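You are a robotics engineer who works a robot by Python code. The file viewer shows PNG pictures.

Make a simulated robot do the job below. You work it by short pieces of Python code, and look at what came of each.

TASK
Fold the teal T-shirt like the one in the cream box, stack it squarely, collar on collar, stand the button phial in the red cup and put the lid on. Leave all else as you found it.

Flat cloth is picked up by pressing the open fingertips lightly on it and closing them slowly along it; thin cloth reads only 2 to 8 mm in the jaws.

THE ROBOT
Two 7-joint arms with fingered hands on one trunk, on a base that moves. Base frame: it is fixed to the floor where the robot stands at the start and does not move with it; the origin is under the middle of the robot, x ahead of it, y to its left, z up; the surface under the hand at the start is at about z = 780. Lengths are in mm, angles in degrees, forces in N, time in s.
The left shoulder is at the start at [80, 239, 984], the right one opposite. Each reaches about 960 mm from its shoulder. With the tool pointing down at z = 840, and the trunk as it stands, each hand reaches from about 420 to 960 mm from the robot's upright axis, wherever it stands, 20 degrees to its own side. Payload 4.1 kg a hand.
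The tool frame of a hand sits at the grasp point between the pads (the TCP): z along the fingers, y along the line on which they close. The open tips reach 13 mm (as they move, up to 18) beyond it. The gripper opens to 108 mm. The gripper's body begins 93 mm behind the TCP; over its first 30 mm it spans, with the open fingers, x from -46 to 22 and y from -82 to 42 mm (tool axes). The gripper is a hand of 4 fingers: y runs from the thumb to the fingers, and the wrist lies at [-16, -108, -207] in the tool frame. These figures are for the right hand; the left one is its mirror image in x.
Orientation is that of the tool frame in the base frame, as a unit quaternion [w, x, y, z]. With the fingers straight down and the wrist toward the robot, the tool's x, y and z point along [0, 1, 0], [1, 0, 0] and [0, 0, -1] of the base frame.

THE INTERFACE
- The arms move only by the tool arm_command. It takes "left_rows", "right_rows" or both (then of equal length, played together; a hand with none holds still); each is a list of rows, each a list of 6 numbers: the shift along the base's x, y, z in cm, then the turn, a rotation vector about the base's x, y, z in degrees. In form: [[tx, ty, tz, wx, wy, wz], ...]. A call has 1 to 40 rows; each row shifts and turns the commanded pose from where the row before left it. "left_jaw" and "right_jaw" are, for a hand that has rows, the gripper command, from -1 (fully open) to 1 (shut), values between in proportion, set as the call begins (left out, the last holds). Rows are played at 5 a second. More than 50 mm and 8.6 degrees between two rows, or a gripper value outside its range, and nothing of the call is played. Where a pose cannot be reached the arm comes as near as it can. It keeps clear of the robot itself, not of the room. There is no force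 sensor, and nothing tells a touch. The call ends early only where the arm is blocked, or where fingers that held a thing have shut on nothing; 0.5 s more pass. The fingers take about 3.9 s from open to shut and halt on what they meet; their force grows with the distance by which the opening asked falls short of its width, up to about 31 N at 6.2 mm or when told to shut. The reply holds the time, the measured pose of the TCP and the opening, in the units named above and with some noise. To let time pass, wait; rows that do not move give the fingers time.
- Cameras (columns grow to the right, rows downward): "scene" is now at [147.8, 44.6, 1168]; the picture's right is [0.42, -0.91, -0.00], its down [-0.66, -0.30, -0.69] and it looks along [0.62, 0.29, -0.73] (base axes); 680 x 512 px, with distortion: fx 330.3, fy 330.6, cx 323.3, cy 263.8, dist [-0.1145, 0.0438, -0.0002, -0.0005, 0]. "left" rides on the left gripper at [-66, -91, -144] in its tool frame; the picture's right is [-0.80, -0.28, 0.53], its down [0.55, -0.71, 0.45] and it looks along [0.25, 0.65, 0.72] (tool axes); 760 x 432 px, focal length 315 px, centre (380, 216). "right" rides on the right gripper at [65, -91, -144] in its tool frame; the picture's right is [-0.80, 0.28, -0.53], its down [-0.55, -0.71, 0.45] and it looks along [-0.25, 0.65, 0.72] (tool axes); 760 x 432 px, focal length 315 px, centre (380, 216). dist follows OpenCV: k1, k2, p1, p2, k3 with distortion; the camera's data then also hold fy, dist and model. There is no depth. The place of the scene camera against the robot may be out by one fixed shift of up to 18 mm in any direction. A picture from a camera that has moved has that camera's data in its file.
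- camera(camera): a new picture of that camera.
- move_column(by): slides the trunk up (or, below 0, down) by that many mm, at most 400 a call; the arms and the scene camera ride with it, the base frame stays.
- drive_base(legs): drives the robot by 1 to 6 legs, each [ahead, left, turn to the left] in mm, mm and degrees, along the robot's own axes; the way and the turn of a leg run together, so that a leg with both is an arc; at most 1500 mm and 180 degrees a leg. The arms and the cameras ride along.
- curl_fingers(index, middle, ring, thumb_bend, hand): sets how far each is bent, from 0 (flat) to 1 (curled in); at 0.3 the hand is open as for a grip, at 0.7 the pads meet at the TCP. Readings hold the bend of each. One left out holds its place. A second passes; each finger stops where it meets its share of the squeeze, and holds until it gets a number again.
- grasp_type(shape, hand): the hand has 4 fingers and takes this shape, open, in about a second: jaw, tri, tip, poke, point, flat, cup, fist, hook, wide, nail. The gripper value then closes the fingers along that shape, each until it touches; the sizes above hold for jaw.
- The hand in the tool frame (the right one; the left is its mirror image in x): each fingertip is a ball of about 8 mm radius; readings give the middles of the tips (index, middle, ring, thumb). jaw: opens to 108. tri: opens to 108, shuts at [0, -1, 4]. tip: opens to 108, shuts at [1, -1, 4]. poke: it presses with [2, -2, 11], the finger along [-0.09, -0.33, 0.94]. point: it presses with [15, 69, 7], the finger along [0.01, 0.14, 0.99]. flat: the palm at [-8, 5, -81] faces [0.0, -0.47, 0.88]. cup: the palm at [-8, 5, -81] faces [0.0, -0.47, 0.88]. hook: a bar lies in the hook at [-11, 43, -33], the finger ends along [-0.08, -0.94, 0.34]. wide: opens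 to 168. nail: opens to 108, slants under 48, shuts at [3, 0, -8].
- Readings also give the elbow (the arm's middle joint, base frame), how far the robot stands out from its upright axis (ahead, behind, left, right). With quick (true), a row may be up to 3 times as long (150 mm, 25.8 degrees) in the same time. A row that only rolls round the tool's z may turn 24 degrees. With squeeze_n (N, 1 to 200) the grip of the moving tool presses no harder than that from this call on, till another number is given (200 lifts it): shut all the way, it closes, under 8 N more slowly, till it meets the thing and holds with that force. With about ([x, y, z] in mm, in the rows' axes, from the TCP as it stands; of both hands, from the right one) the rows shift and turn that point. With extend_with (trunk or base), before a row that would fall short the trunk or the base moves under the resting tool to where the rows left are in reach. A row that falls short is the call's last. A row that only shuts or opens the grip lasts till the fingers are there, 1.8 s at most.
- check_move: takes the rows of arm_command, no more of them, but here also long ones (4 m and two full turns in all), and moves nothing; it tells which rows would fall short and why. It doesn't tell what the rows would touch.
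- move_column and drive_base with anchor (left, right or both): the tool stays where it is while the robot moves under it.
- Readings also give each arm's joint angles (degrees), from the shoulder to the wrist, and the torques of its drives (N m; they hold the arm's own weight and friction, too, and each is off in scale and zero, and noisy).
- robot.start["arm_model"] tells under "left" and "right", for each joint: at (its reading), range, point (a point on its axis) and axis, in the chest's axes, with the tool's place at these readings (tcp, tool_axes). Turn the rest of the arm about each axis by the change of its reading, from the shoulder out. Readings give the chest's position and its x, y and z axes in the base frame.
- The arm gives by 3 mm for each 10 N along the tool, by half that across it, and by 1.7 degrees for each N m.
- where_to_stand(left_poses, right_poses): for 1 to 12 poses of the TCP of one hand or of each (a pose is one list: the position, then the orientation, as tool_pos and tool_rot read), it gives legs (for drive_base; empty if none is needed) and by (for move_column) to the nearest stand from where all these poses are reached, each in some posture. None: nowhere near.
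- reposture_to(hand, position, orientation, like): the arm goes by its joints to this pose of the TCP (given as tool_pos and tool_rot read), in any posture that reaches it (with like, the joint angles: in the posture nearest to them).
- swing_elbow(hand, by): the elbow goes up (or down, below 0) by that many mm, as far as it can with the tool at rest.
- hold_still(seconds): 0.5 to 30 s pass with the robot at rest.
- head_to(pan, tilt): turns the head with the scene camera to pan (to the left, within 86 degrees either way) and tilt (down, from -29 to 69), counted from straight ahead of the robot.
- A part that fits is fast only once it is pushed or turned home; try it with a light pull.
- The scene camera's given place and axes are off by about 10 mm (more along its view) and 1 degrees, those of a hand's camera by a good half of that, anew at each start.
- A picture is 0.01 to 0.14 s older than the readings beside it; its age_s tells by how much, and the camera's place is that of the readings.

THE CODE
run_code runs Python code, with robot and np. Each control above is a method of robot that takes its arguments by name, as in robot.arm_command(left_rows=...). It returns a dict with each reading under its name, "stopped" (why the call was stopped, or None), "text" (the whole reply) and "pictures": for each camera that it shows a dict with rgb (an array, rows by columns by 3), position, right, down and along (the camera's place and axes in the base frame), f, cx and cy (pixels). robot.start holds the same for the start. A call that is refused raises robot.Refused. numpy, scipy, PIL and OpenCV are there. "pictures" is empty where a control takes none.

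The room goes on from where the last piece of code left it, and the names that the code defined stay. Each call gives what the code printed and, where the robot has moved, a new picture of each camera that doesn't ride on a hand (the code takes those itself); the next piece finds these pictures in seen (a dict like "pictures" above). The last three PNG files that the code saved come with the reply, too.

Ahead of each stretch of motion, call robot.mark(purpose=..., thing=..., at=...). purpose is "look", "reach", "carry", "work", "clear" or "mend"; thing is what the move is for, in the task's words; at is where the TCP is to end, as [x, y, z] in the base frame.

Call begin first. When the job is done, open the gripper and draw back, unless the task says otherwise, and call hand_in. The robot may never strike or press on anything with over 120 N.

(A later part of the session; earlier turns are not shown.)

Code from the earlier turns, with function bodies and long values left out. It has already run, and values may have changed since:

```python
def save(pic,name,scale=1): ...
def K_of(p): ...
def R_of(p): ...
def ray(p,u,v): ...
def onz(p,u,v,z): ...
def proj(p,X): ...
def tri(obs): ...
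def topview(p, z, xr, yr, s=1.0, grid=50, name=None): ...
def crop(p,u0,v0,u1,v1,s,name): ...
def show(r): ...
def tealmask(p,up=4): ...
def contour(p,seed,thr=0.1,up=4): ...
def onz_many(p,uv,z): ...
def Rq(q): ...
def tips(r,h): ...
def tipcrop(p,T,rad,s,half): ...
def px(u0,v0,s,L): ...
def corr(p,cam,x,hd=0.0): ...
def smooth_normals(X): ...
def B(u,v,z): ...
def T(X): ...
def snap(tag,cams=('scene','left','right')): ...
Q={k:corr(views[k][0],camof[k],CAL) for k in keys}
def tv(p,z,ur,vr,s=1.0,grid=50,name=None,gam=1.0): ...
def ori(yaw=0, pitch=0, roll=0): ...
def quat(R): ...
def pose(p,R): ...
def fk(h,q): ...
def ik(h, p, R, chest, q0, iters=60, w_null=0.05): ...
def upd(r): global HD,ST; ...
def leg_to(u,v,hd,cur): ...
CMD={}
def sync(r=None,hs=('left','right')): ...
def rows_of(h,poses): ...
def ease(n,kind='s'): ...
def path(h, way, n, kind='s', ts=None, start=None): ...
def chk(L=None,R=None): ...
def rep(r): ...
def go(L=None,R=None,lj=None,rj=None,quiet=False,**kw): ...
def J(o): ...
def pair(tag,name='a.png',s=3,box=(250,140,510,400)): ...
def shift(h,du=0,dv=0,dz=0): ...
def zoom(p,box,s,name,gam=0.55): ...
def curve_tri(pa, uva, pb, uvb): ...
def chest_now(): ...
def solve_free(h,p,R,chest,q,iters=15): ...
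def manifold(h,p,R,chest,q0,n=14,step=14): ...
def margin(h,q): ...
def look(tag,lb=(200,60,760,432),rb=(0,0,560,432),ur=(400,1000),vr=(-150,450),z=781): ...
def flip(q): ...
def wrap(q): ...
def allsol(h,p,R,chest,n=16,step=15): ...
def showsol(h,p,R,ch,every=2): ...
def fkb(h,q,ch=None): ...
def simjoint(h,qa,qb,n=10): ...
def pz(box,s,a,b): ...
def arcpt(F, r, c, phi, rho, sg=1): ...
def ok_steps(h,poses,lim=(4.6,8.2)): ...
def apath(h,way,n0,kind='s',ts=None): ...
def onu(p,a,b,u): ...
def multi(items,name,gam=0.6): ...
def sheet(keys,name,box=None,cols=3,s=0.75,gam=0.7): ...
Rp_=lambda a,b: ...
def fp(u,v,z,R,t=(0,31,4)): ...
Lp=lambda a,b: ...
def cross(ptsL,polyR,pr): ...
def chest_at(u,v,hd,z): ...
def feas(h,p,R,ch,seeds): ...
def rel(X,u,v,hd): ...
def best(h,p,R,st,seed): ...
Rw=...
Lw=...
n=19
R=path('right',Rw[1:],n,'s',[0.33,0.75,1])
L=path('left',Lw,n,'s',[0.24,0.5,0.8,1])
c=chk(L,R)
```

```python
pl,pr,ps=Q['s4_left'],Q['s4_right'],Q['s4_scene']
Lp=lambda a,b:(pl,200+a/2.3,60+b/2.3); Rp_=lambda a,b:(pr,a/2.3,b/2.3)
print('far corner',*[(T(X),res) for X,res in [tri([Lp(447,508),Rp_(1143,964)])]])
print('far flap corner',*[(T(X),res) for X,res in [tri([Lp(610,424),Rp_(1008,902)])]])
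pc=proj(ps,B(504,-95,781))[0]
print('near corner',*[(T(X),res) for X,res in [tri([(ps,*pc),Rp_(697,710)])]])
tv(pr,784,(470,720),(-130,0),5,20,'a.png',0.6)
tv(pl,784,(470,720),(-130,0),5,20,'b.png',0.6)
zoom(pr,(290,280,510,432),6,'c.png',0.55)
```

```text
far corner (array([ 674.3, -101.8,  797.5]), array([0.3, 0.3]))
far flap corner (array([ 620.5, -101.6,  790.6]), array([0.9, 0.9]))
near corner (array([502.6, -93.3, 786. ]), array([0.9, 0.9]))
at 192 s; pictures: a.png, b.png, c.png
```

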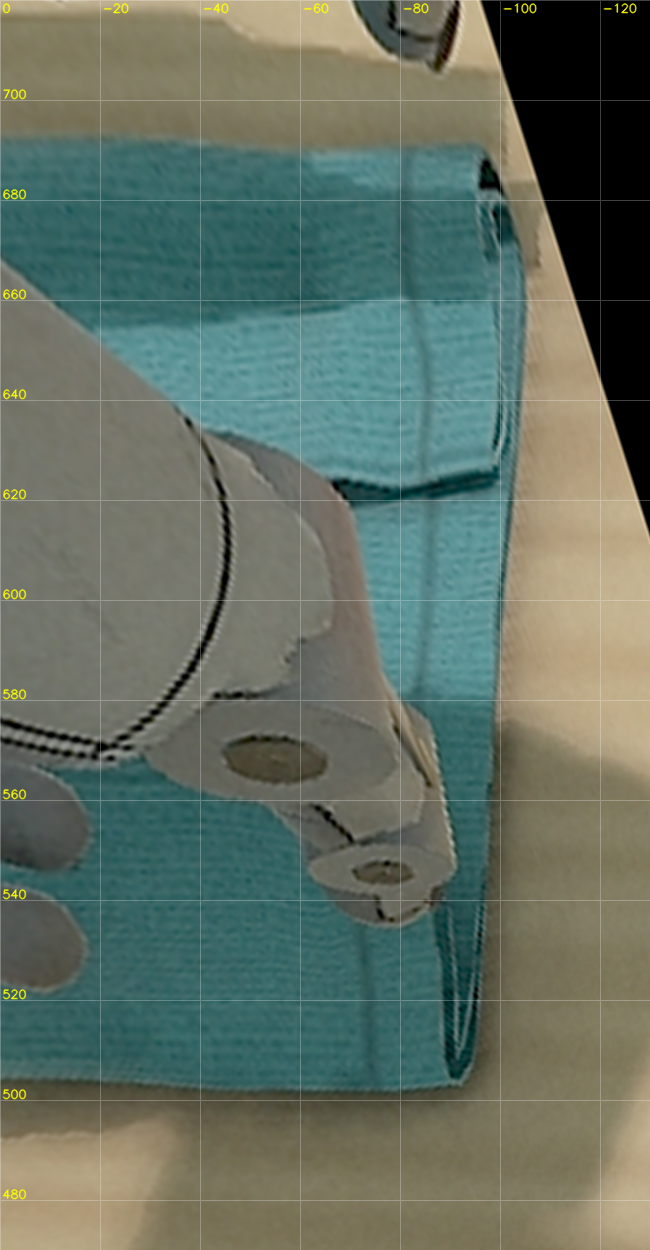

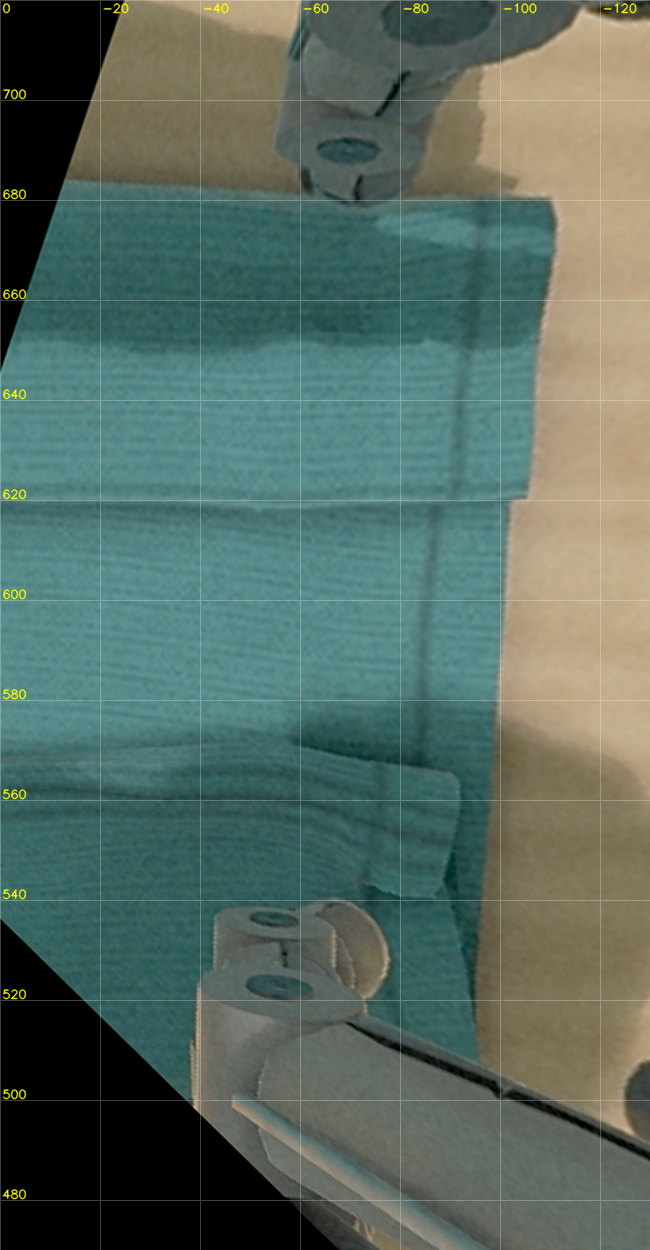

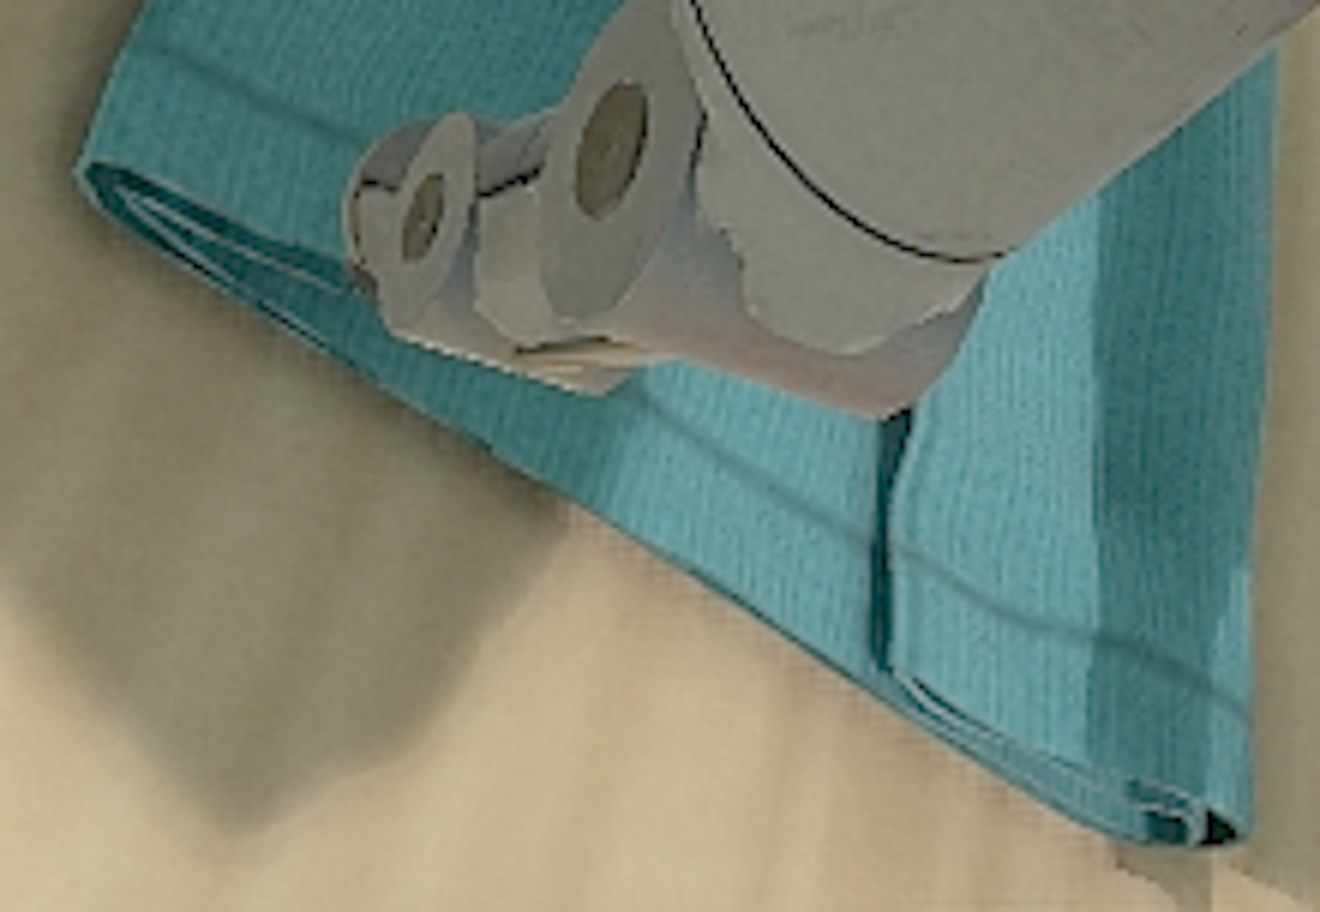

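```python
Rl=ori(-91,-1); Rr=ori(88,-1)
L=path('left',[(B(658,-72,812),Rl),(B(658,-71.5,792.5),Rl)],6)
R=path('right',[(B(521,-59,812),Rr),(B(521,-58,792.5),Rr)],6)
c=chk(L,R)
if 'every row' in c['text']:
    robot.mark(purpose='reach',thing='teal T-shirt (hem corners)',at=R[-1][0].round().tolist())
    r=go(L=L,R=R)
    snap('s5',['left','right'])
    r=go(L=[CMD['left']]*9,R=[CMD['right']]*9,lj=1,rj=1,squeeze_n=22)
    snap('s6')
    multi([('s5_left',(280,130,630,400),2.2),('s6_left',(280,130,630,400),2.2)],'a.png')
    multi([('s5_right',(200,150,550,420),2.2),('s6_right',(200,150,550,420),2.2)],'b.png')
```

```text
left_rows 6 max step 1.14 0.52
right_rows 6 max step 1.12 0.82
every row is in reach
left fingertips at the last pose, as now bent (base frame): [[656.0, -8.0, 788.0], [674.0, -6.0, 789.0], [692.0, -4.0, 793.0], [661.0, 46.0, 791.0]]
right fingertips at the last pose, as now bent (base frame): [[513.0, 39.0, 787.0], [531.0, 40.0, 787.0], [548.0, 43.0, 792.0], [529.0, -13.0, 789.0]]
t 194.0 stopped None
left uvz [658.1 -72.7 796.3] err [ 0.1 -1.2  3.8] rerr [-0.3  0.2 -0.1] open 37.1 elbow [ 525.  327. 1105.] q [68, 19, -83, 84, 81, -41, -17]
    tips [[-9.2, 25.3, 3.8], [9.2, 24.8, 4.1], [26.9, 26.8, 0.3], [1.9, -27.2, 2.7]] z [792.2 791.9 795.6 793.9]
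right uvz [520.9 -58.1 795.7] err [-0.1 -0.1  3.2] rerr [ 0.1 -0.2 -0. ] open 38.2 elbow [ 348. -450. 1053.] q [34, 55, -62, 127, 65, -52, -19]
    tips [[9.3, 26.2, 3.5], [-10.3, 25.9, 4.4], [-27.6, 27.0, -0.4], [-1.6, -28.2, 2.6]] z [791.7 790.9 795.8 793.6]
t 198.3 stopped None
left uvz [658.6 -71.7 797. ] err [ 0.6 -0.2  4.5] rerr [0.  0.2 0. ] open 0.0 elbow [ 525.  327. 1106.] q [68, 19, -83, 84, 81, -41, -17]
    tips [[-8.8, 4.7, 5.3], [10.4, 5.8, 4.7], [26.8, -0.1, 1.4], [-0.5, -12.3, 3.9]] z [791.6 792.2 795.5 793.3]
right uvz [521.5 -57.7 796.4] err [0.5 0.3 3.9] rerr [-0.1 -0.3 -0. ] open 0.0 elbow [ 349. -450. 1053.] q [34, 55, -62, 127, 64, -53, -19]
    tips [[9.3, -0.7, 3.7], [-7.2, 2.0, 4.7], [-27.3, 1.3, 1.1], [0.6, -14.6, 3.9]] z [792.7 791.7 795.4 792.8]
at 199 s; pictures: scene, a.png, b.png
```

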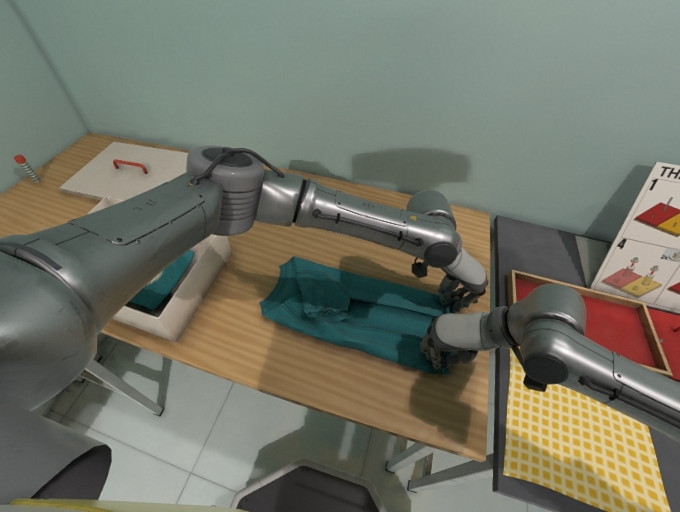

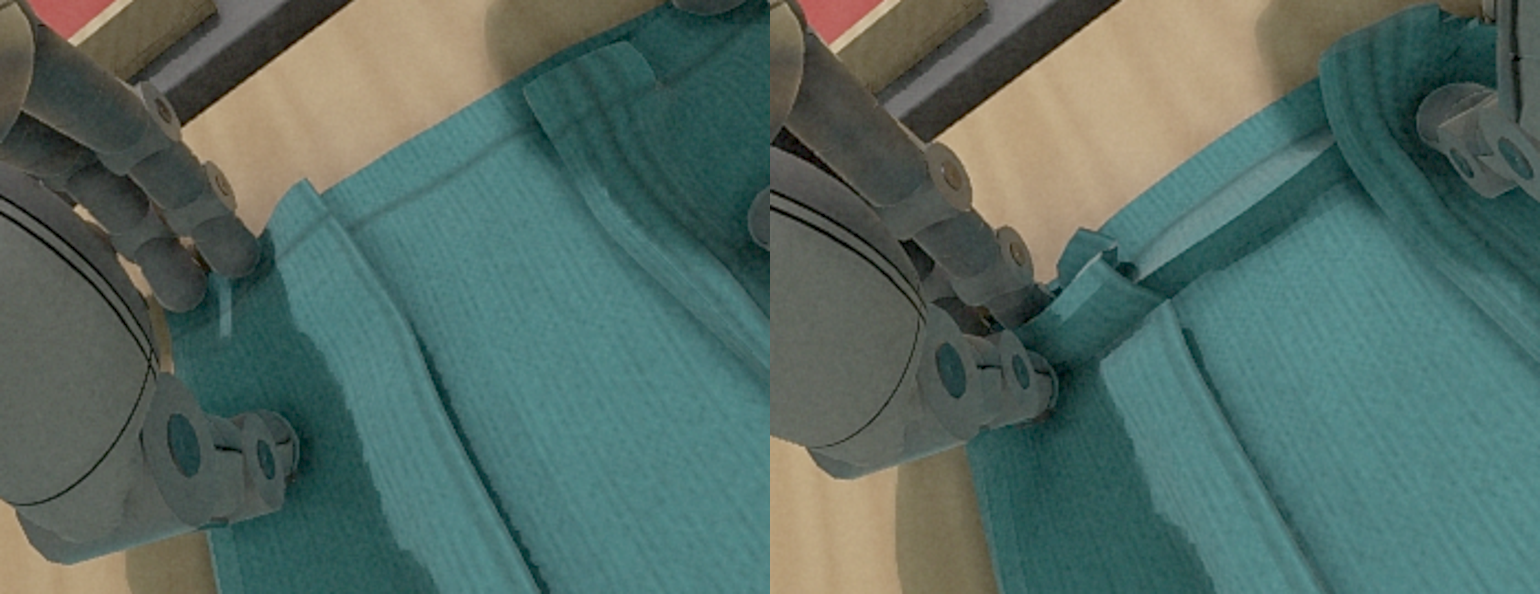

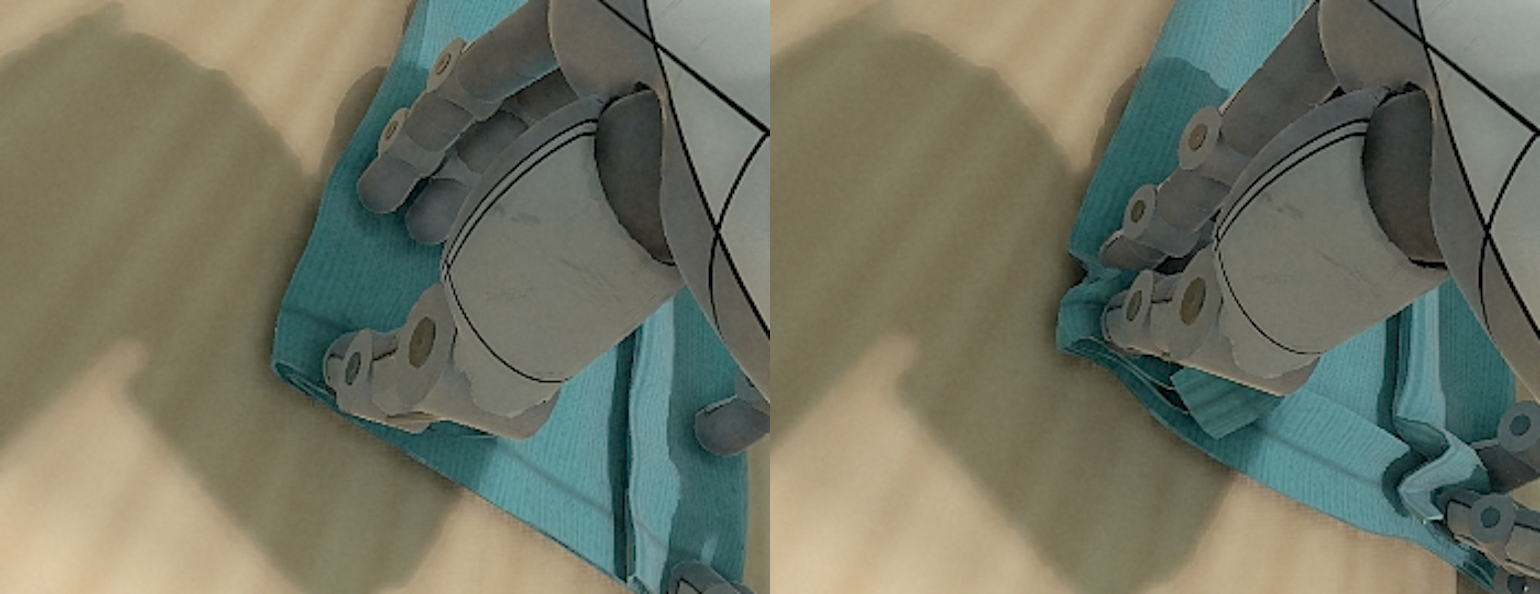

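```python
def hw(h,v,z,f):
    if h=='left': return (B(658.5+7*f,v,z),ori(-91+f,-1+21*f))
    return (B(521+7*f,v+13-18*f,z),ori(88+2*f,-1-19*f))
arc1=[(-64,822,0.03),(-35,865,0.15),(25,905,0.35),(100,922,0.55)]
arc2=[(175,905,0.75),(228,862,0.92),(255,820,1.0)]
n=11
L=path('left',[hw('left',*a) for a in arc1],n,'s'); R=path('right',[hw('right',*a) for a in arc1],n,'s')
sv=dict(CMD); CMD['left'],CMD['right']=L[-1],R[-1]
L2=path('left',[hw('left',*a) for a in arc2],10,'s'); R2=path('right',[hw('right',*a) for a in arc2],10,'s')
CMD.update(sv)
c=chk(L+L2,R+R2)
if 'every row' in c['text']:
    robot.mark(purpose='work',thing='teal T-shirt (half fold)',at=R2[-1][0].round().tolist())
    r=go(L=L,R=R)
    look('s7',ur=(440,760),vr=(-180,400))
```

```text
left_rows 21 max step 3.03 1.71
right_rows 21 max step 2.93 1.57
every row is in reach
left fingertips at the last pose, as now bent (base frame): [[617.0, 336.0, 818.0], [636.0, 337.0, 818.0], [652.0, 347.0, 820.0], [624.0, 353.0, 813.0]]
right fingertips at the last pose, as now bent (base frame): [[480.0, 317.0, 817.0], [496.0, 321.0, 814.0], [516.0, 324.0, 818.0], [491.0, 304.0, 821.0]]
t 203.7 stopped None
left uvz [663.5 100.2 923. ] err [1.2 0.2 1. ] rerr [-0.1  0.1 -0. ] open 0.0 elbow [ 476.  519. 1166.] q [64, 50, -69, 108, 100, -42, -32]
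    tips [[-10.5, 3.6, 4.9], [7.3, 7.2, 5.1], [26.8, -0.1, 1.4], [-0.8, -10.4, 4.7]] z [918.9 919.3 921.6 916.5]
right uvz [524.6 102.8 921.1] err [-0.3 -0.3 -0.9] rerr [ 0.1 -0.  -0.1] open 0.0 elbow [ 491. -298. 1084.] q [58, 33, -65, 128, 64, -77, 10]
    tips [[9.2, 0.5, 2.5], [-7.7, 2.7, 5.2], [-27.3, 1.3, 1.1], [0.6, -14.6, 3.9]] z [918.5 915.5 919.8 920.2]
at 204 s; pictures: scene, a.png, b.png, c.png
```

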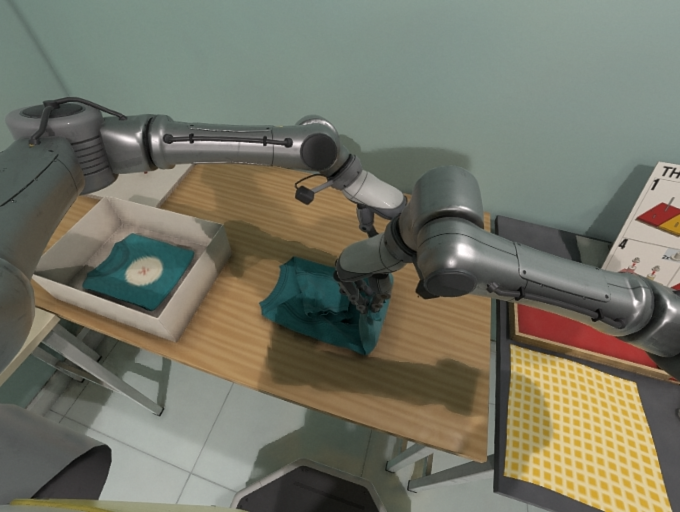

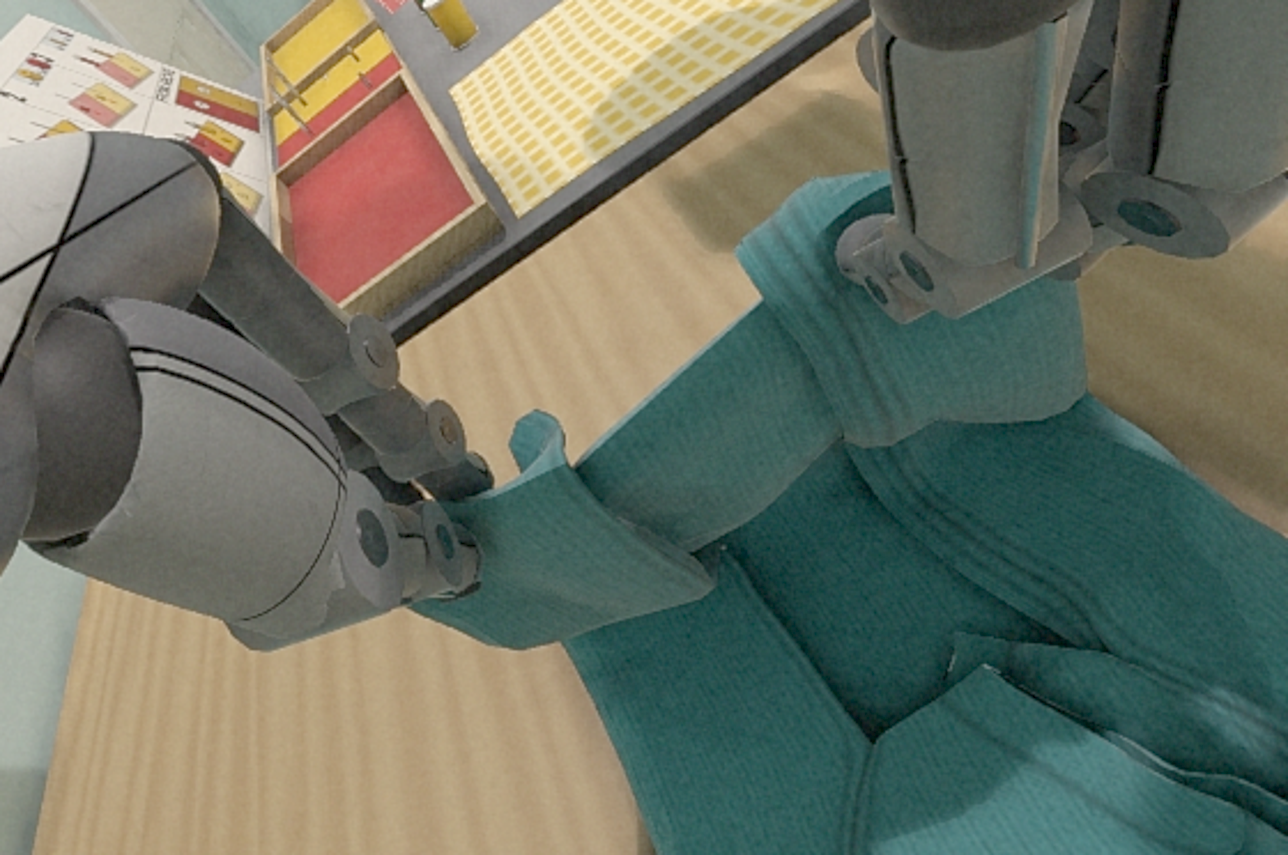

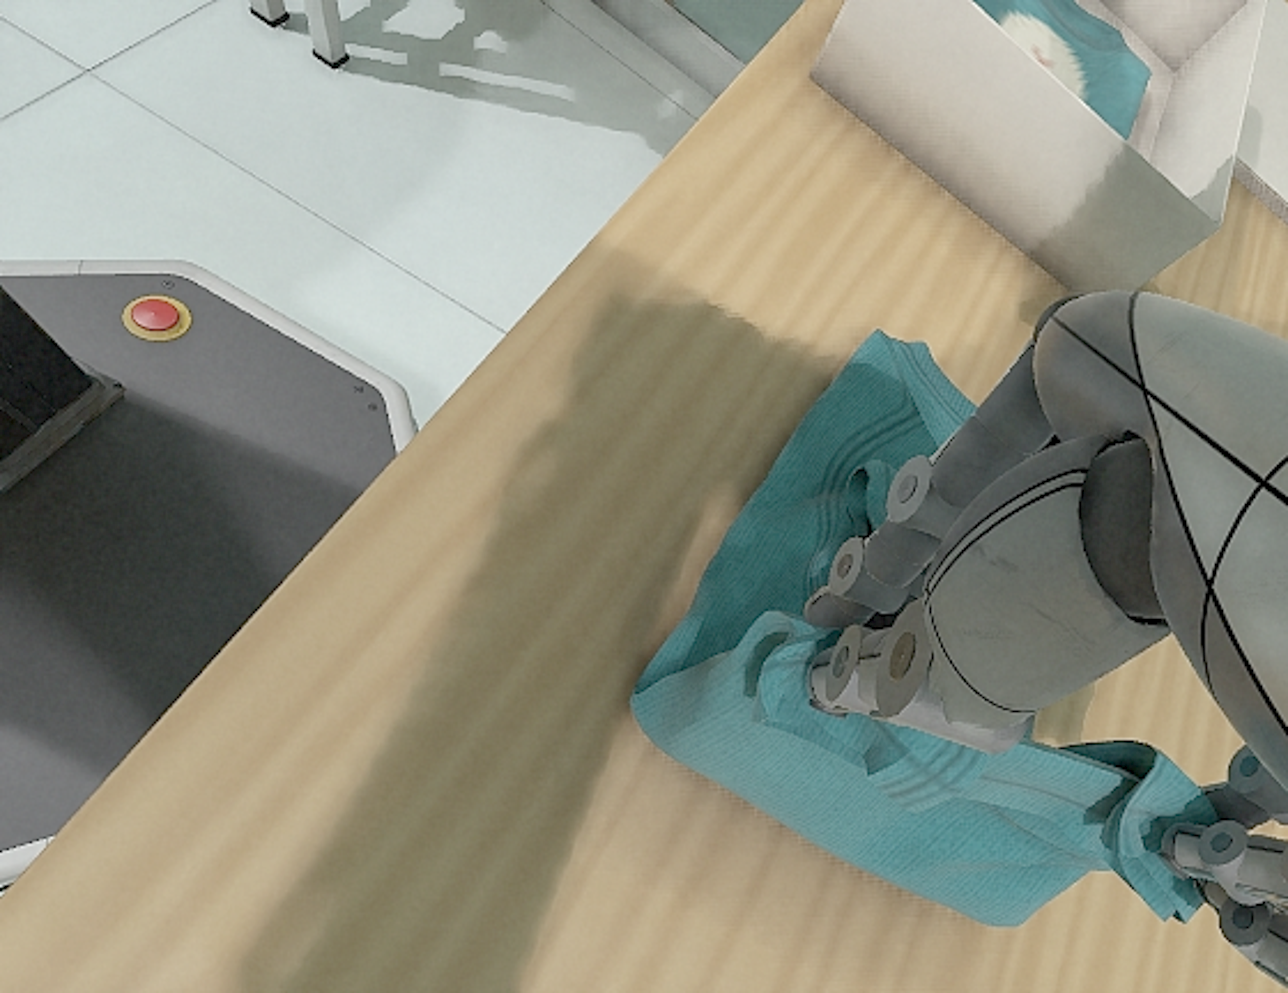

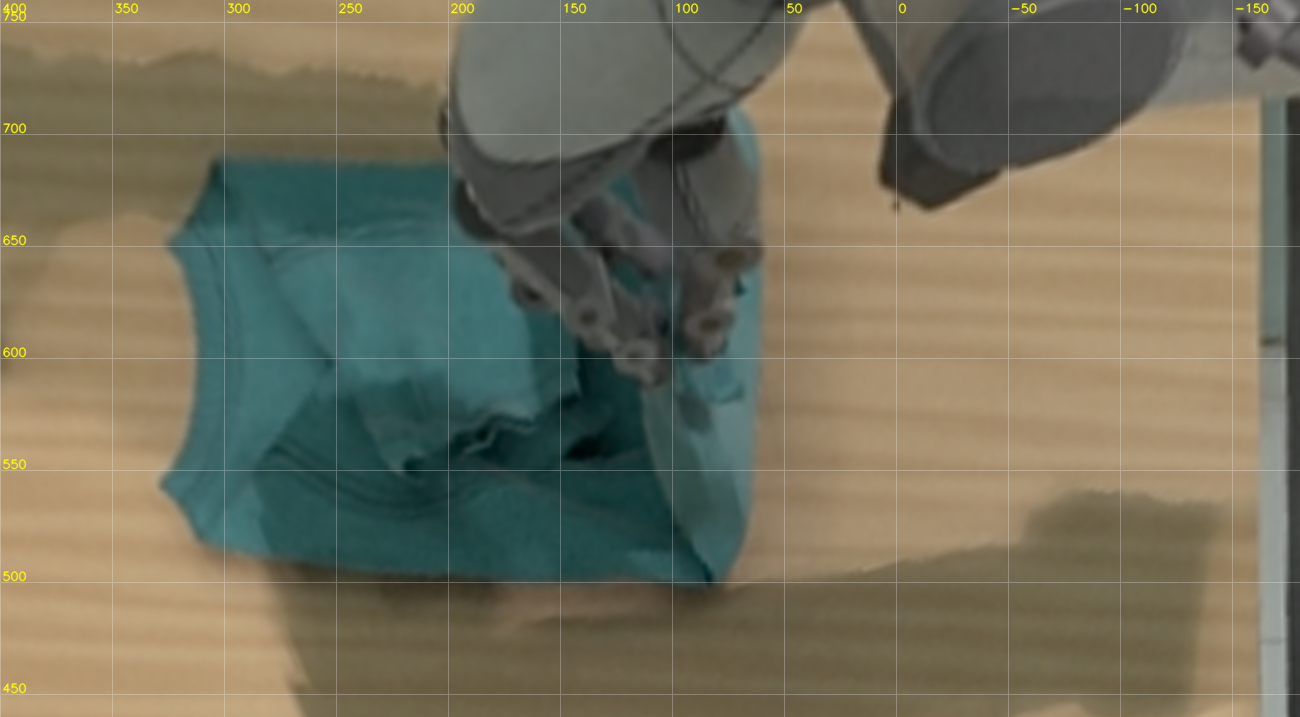

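```python
r=go(L=L2,R=R2)
look('s8',ur=(440,760),vr=(-20,400))
```

```text
t 207.3 stopped None
left uvz [666.6 254.9 821. ] err [ 1.1 -0.1  1. ] rerr [ 0.3 -0.   0.1] open 0.0 elbow [ 394.  579. 1096.] q [44, 56, -55, 92, 123, -52, -74]
    tips [[-10.5, 3.6, 4.9], [8.2, 7.2, 7.7], [26.8, -0.1, 1.4], [-0.8, -10.4, 4.7]] z [817.6 816.2 819.7 813.1]
right uvz [528.  249.9 819.7] err [-0.  -0.1 -0.3] rerr [0.  0.1 0.1] open 0.0 elbow [ 499. -123. 1056.] q [62, 7, -78, 97, 58, -75, 9]
    tips [[9.1, -1.0, 2.4], [-7.7, 2.7, 5.2], [-27.3, 1.3, 1.1], [0.6, -14.6, 3.9]] z [817.8 813.9 818.2 821. ]
at 208 s; pictures: scene, a.png, b.png, c.png
```

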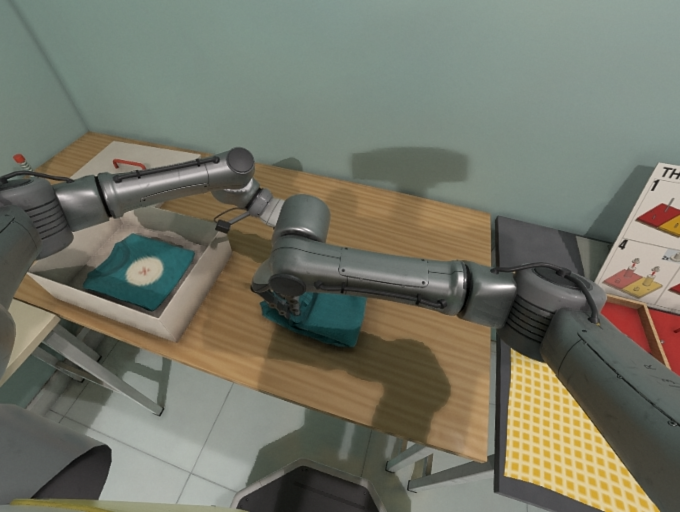

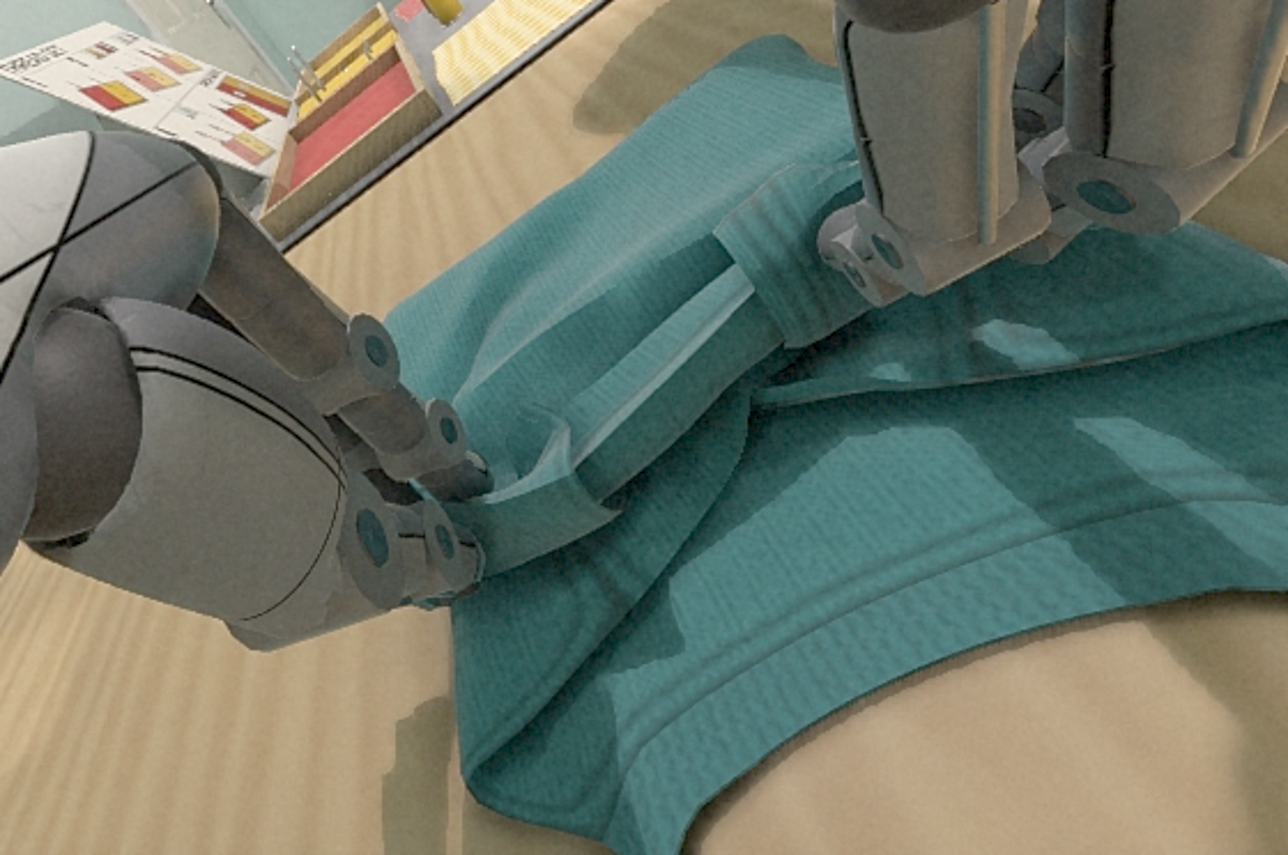

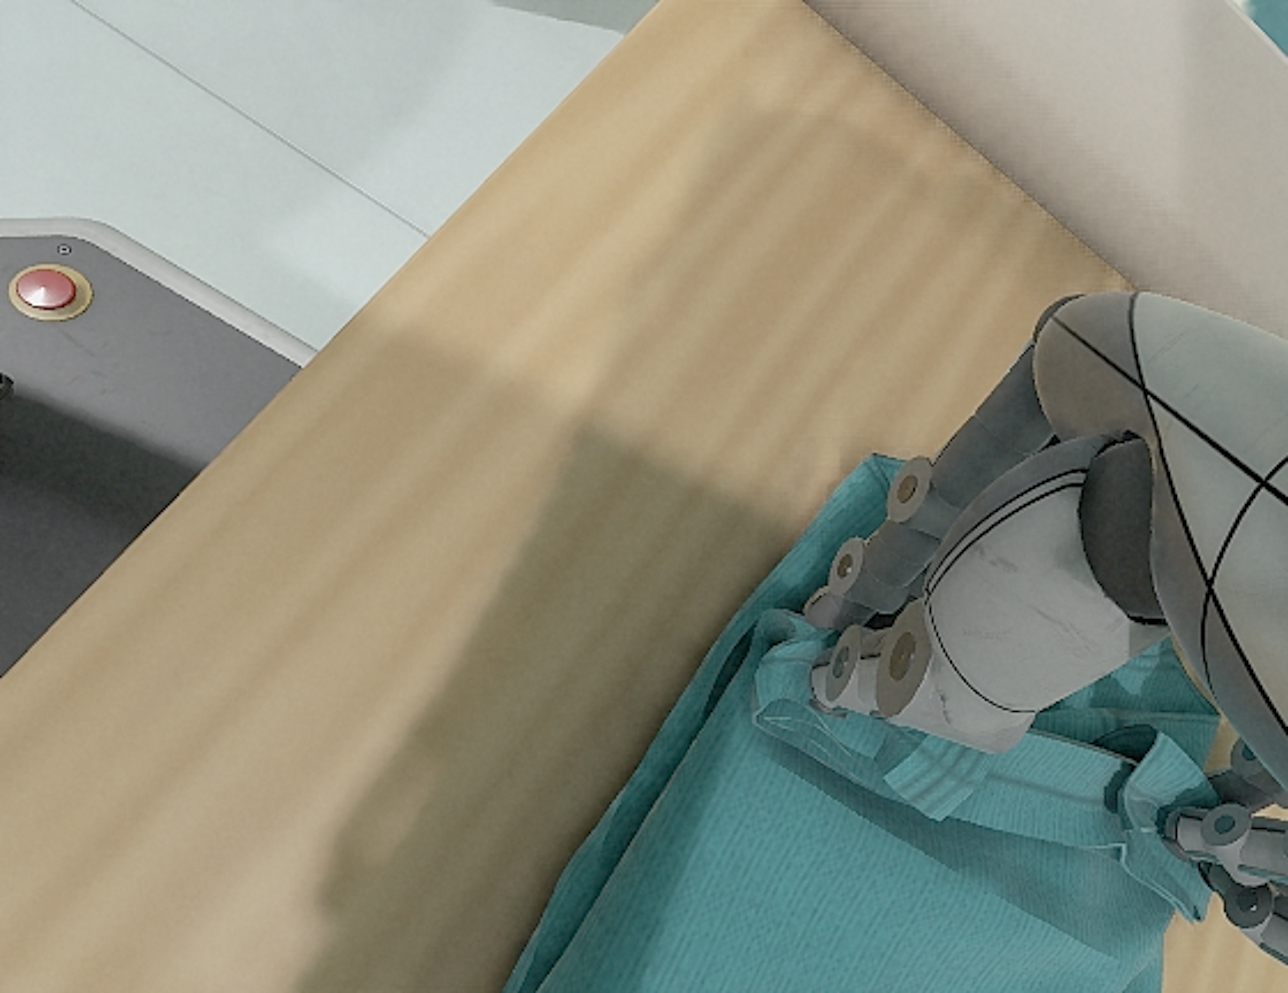

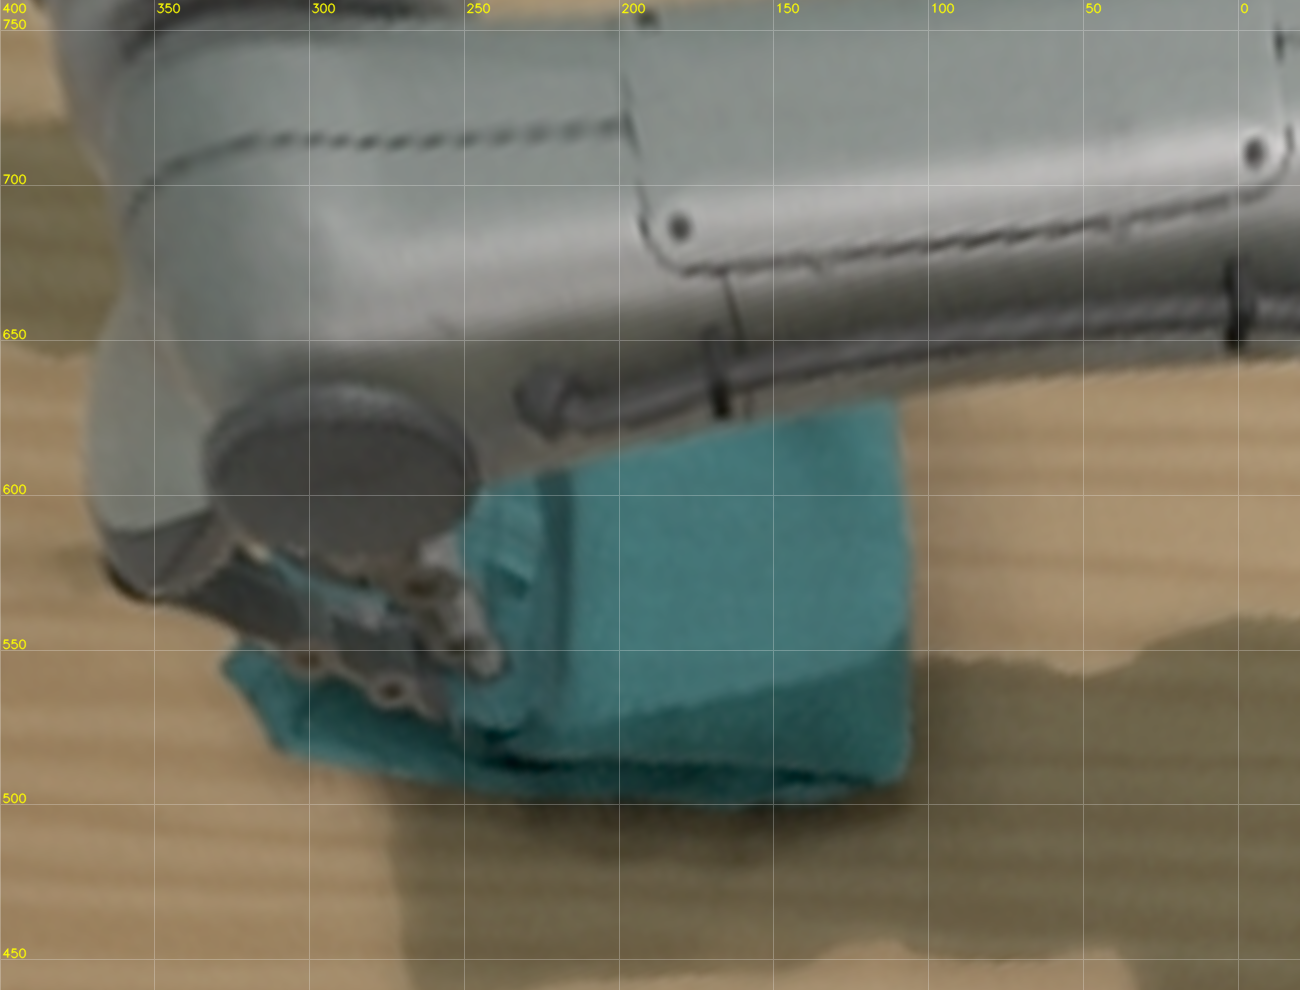

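```python
L=path('left',[(B(665.5,264,823),ori(-90,14))],3,'out'); R=path('right',[(B(528,262,823),ori(90,-14))],3,'out')
r=go(L=L,R=R,quiet=True)
L=path('left',[(B(665.5,266,825),ori(-90,2))],7,'lin'); R=path('right',[(B(528,264,825),ori(90,-2))],7,'lin')
robot.mark(purpose='clear',thing='teal T-shirt (hem)',at=R[-1][0].round().tolist())
r=go(L=L,R=R,lj=J(50),rj=J(50))
look('s9',ur=(440,760),vr=(-20,400))
```

```text
t 211.9 stopped None
left uvz [666.8 265.9 825.9] err [ 1.3 -0.1  0.9] rerr [-0.2 -0.1 -0.2] open 50.3 elbow [ 420.  577. 1144.] q [54, 58, -68, 100, 104, -49, -52]
    tips [[-7.6, 32.8, 4.5], [9.6, 33.5, 3.8], [27.4, 33.2, -0.1], [2.7, -34.0, 2.9]] z [822.6 823.4 827.3 821.7]
right uvz [528.3 263.5 824.1] err [ 0.3 -0.5 -0.9] rerr [-0.1  0.   0.1] open 49.9 elbow [ 478. -175. 1017.] q [54, 13, -74, 103, 52, -61, 5]
    tips [[7.8, 32.2, 3.8], [-10.1, 32.5, 4.0], [-27.5, 32.4, -0.2], [-2.7, -33.2, 2.7]] z [819.1 818.9 823.1 822.6]
at 212 s; pictures: scene, a.png, b.png, c.png
```

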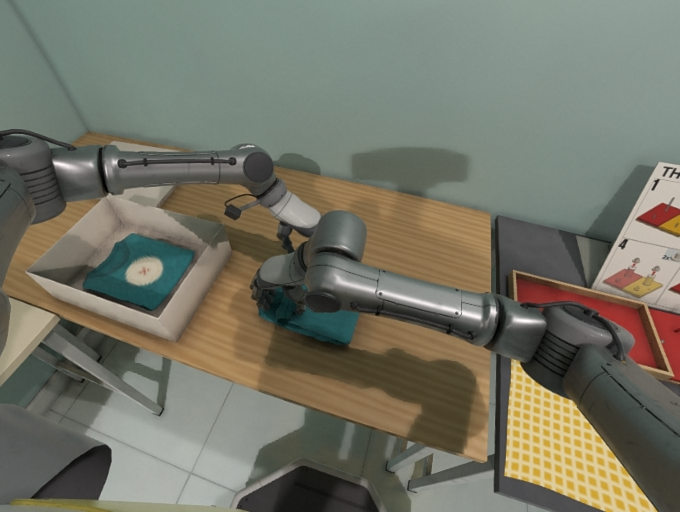

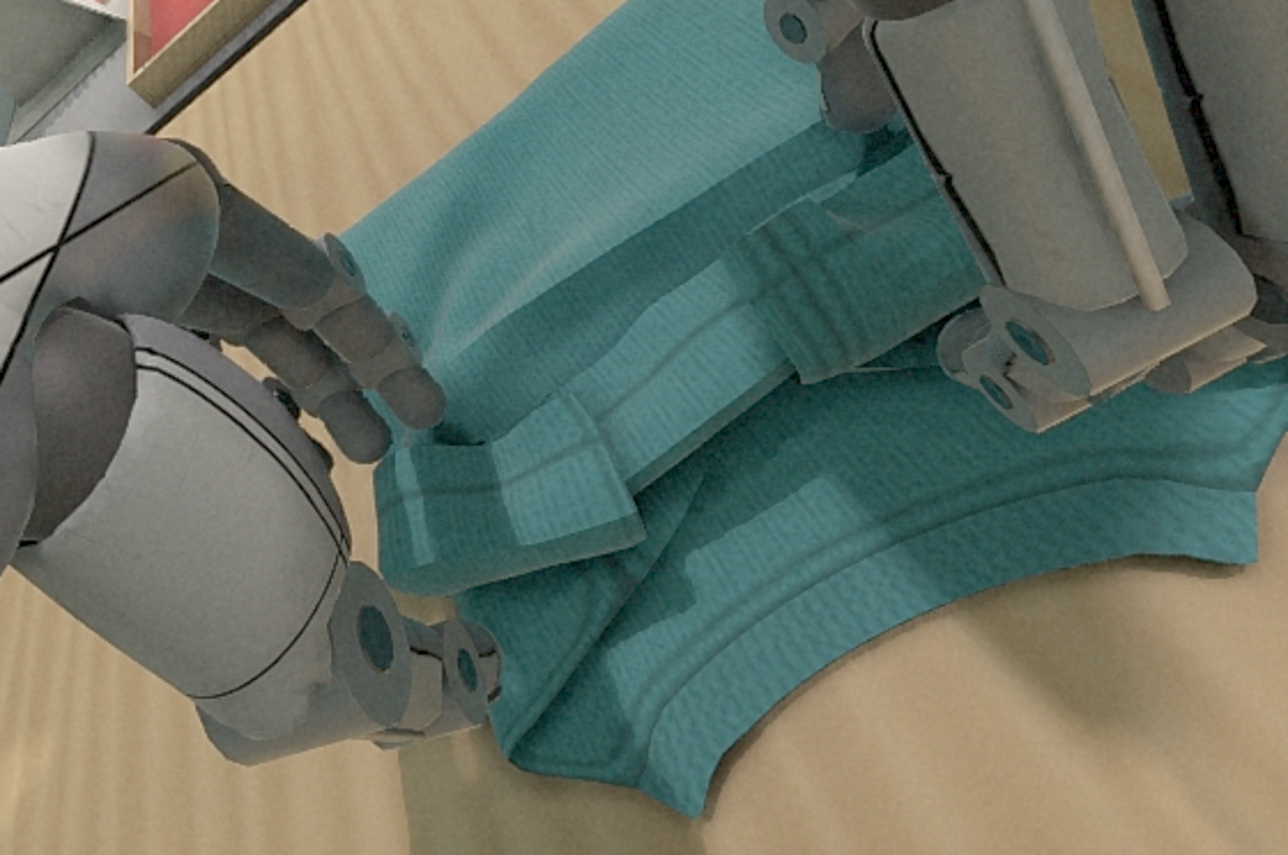

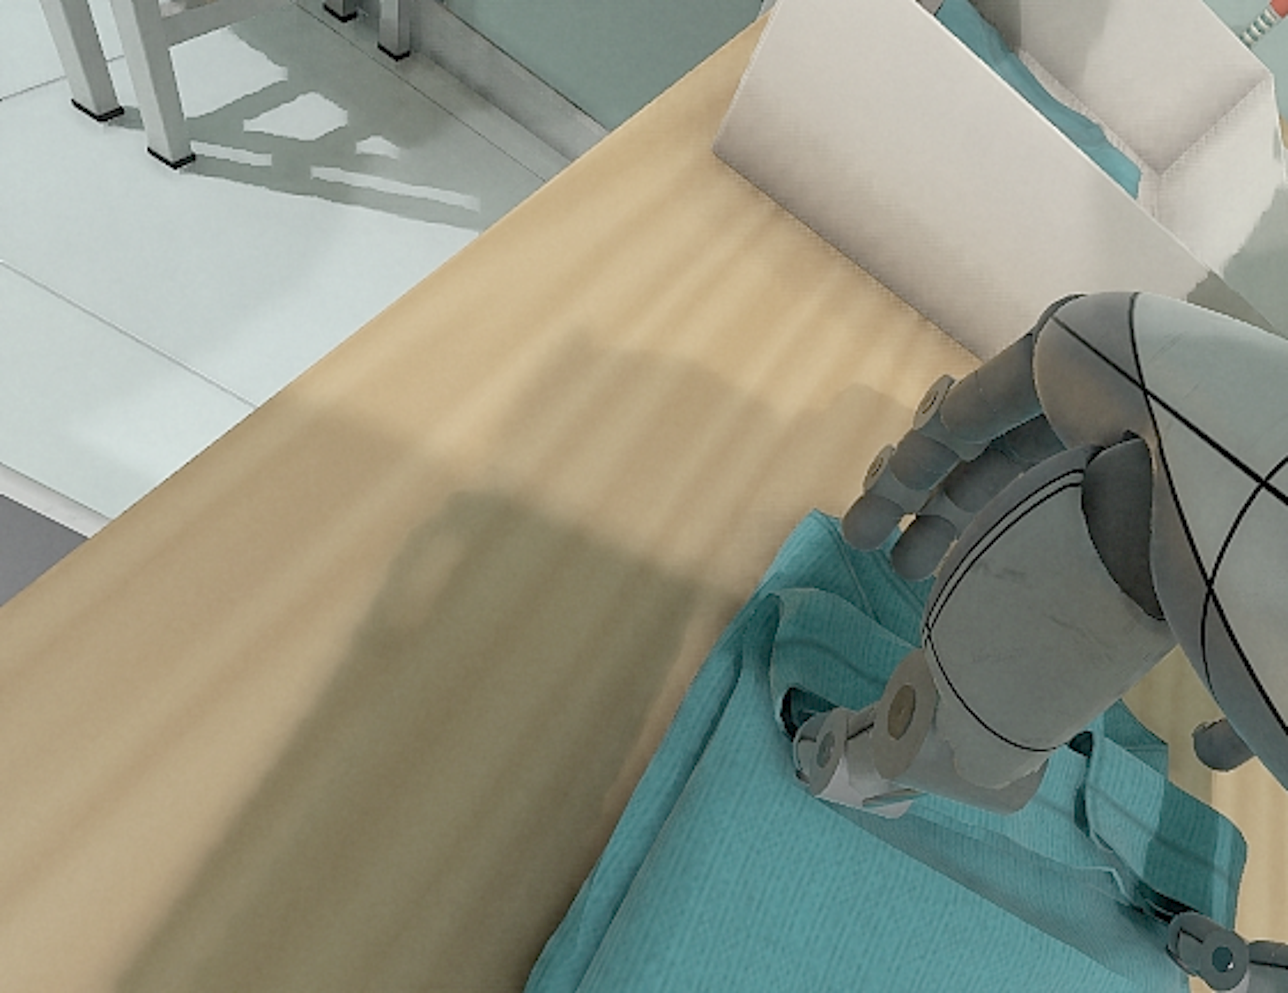

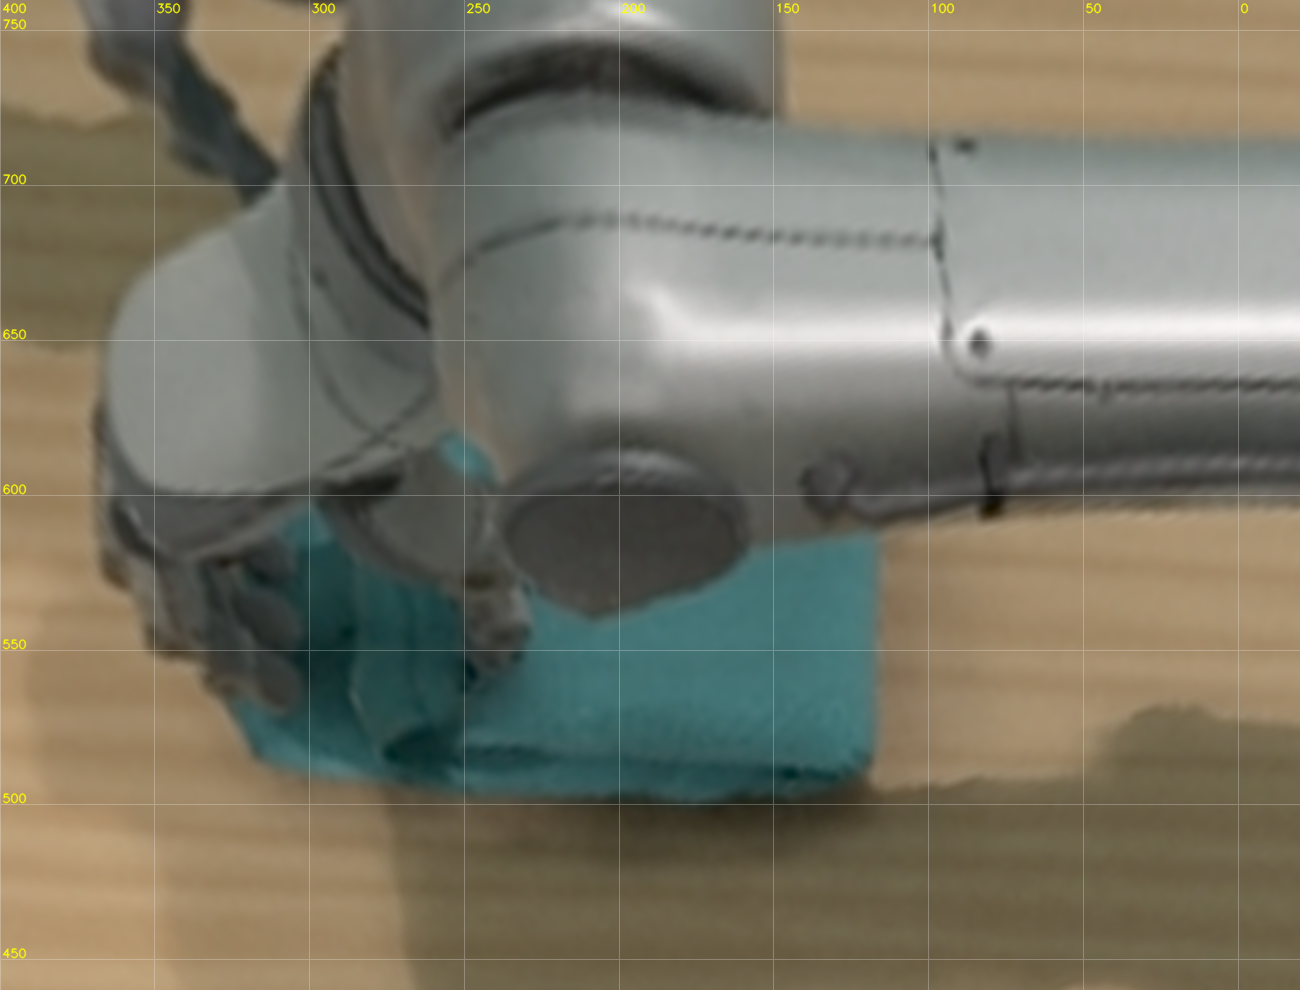

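```python
pl,pr,ps=Q['s9_left'],Q['s9_right'],Q['s9_scene']
Lp=lambda a,b:(pl,200+a/2.3,60+b/2.3); Rp_=lambda a,b:(pr,a/2.3,b/2.3)
for nm,a,b in [('far flap tail corner',(567,390),(1088,825)),('far flap fold-back',(637,520),(1090,735)),('far tail side',(378,468),(1232,915)),('far foldback side',(385,570),(1243,840)),('far shoulder corner',(512,762),(1166,748)),('far collar tip',(697,817),(1120,700))]:
    X,res=tri([Lp(*a),Rp_(*b)]); print(nm,T(X),res)
for nm,a in [('far tip',(697,817)),('near tip',(1256,562)),('far sh',(512,762))]: print(nm,T(onz(*Lp(*a),783)))
zoom(pr,(320,220,560,432),5,'a.png',0.55)
zoom(pl,(330,60,680,340),3.6,'b.png',0.55)
```

```text
far flap tail corner [622.  251.4 814.6] [0.8 0.8]
far flap fold-back [624.9 284.2 806.3] [0.5 0.5]
far tail side [673.3 245.9 823.1] [0.5 0.5]
far foldback side [680.4 271.4 821.6] [0. 0.]
far shoulder corner [681.1 310.8 786.9] [1.2 1.2]
far collar tip [655.1 328.2 778.8] [9.3 9.3]
far tip [646.7 334.9 783. ]
near tip [540.5 334.2 783. ]
far sh [681.7 310.5 783. ]
at 212 s; pictures: a.png, b.png
```

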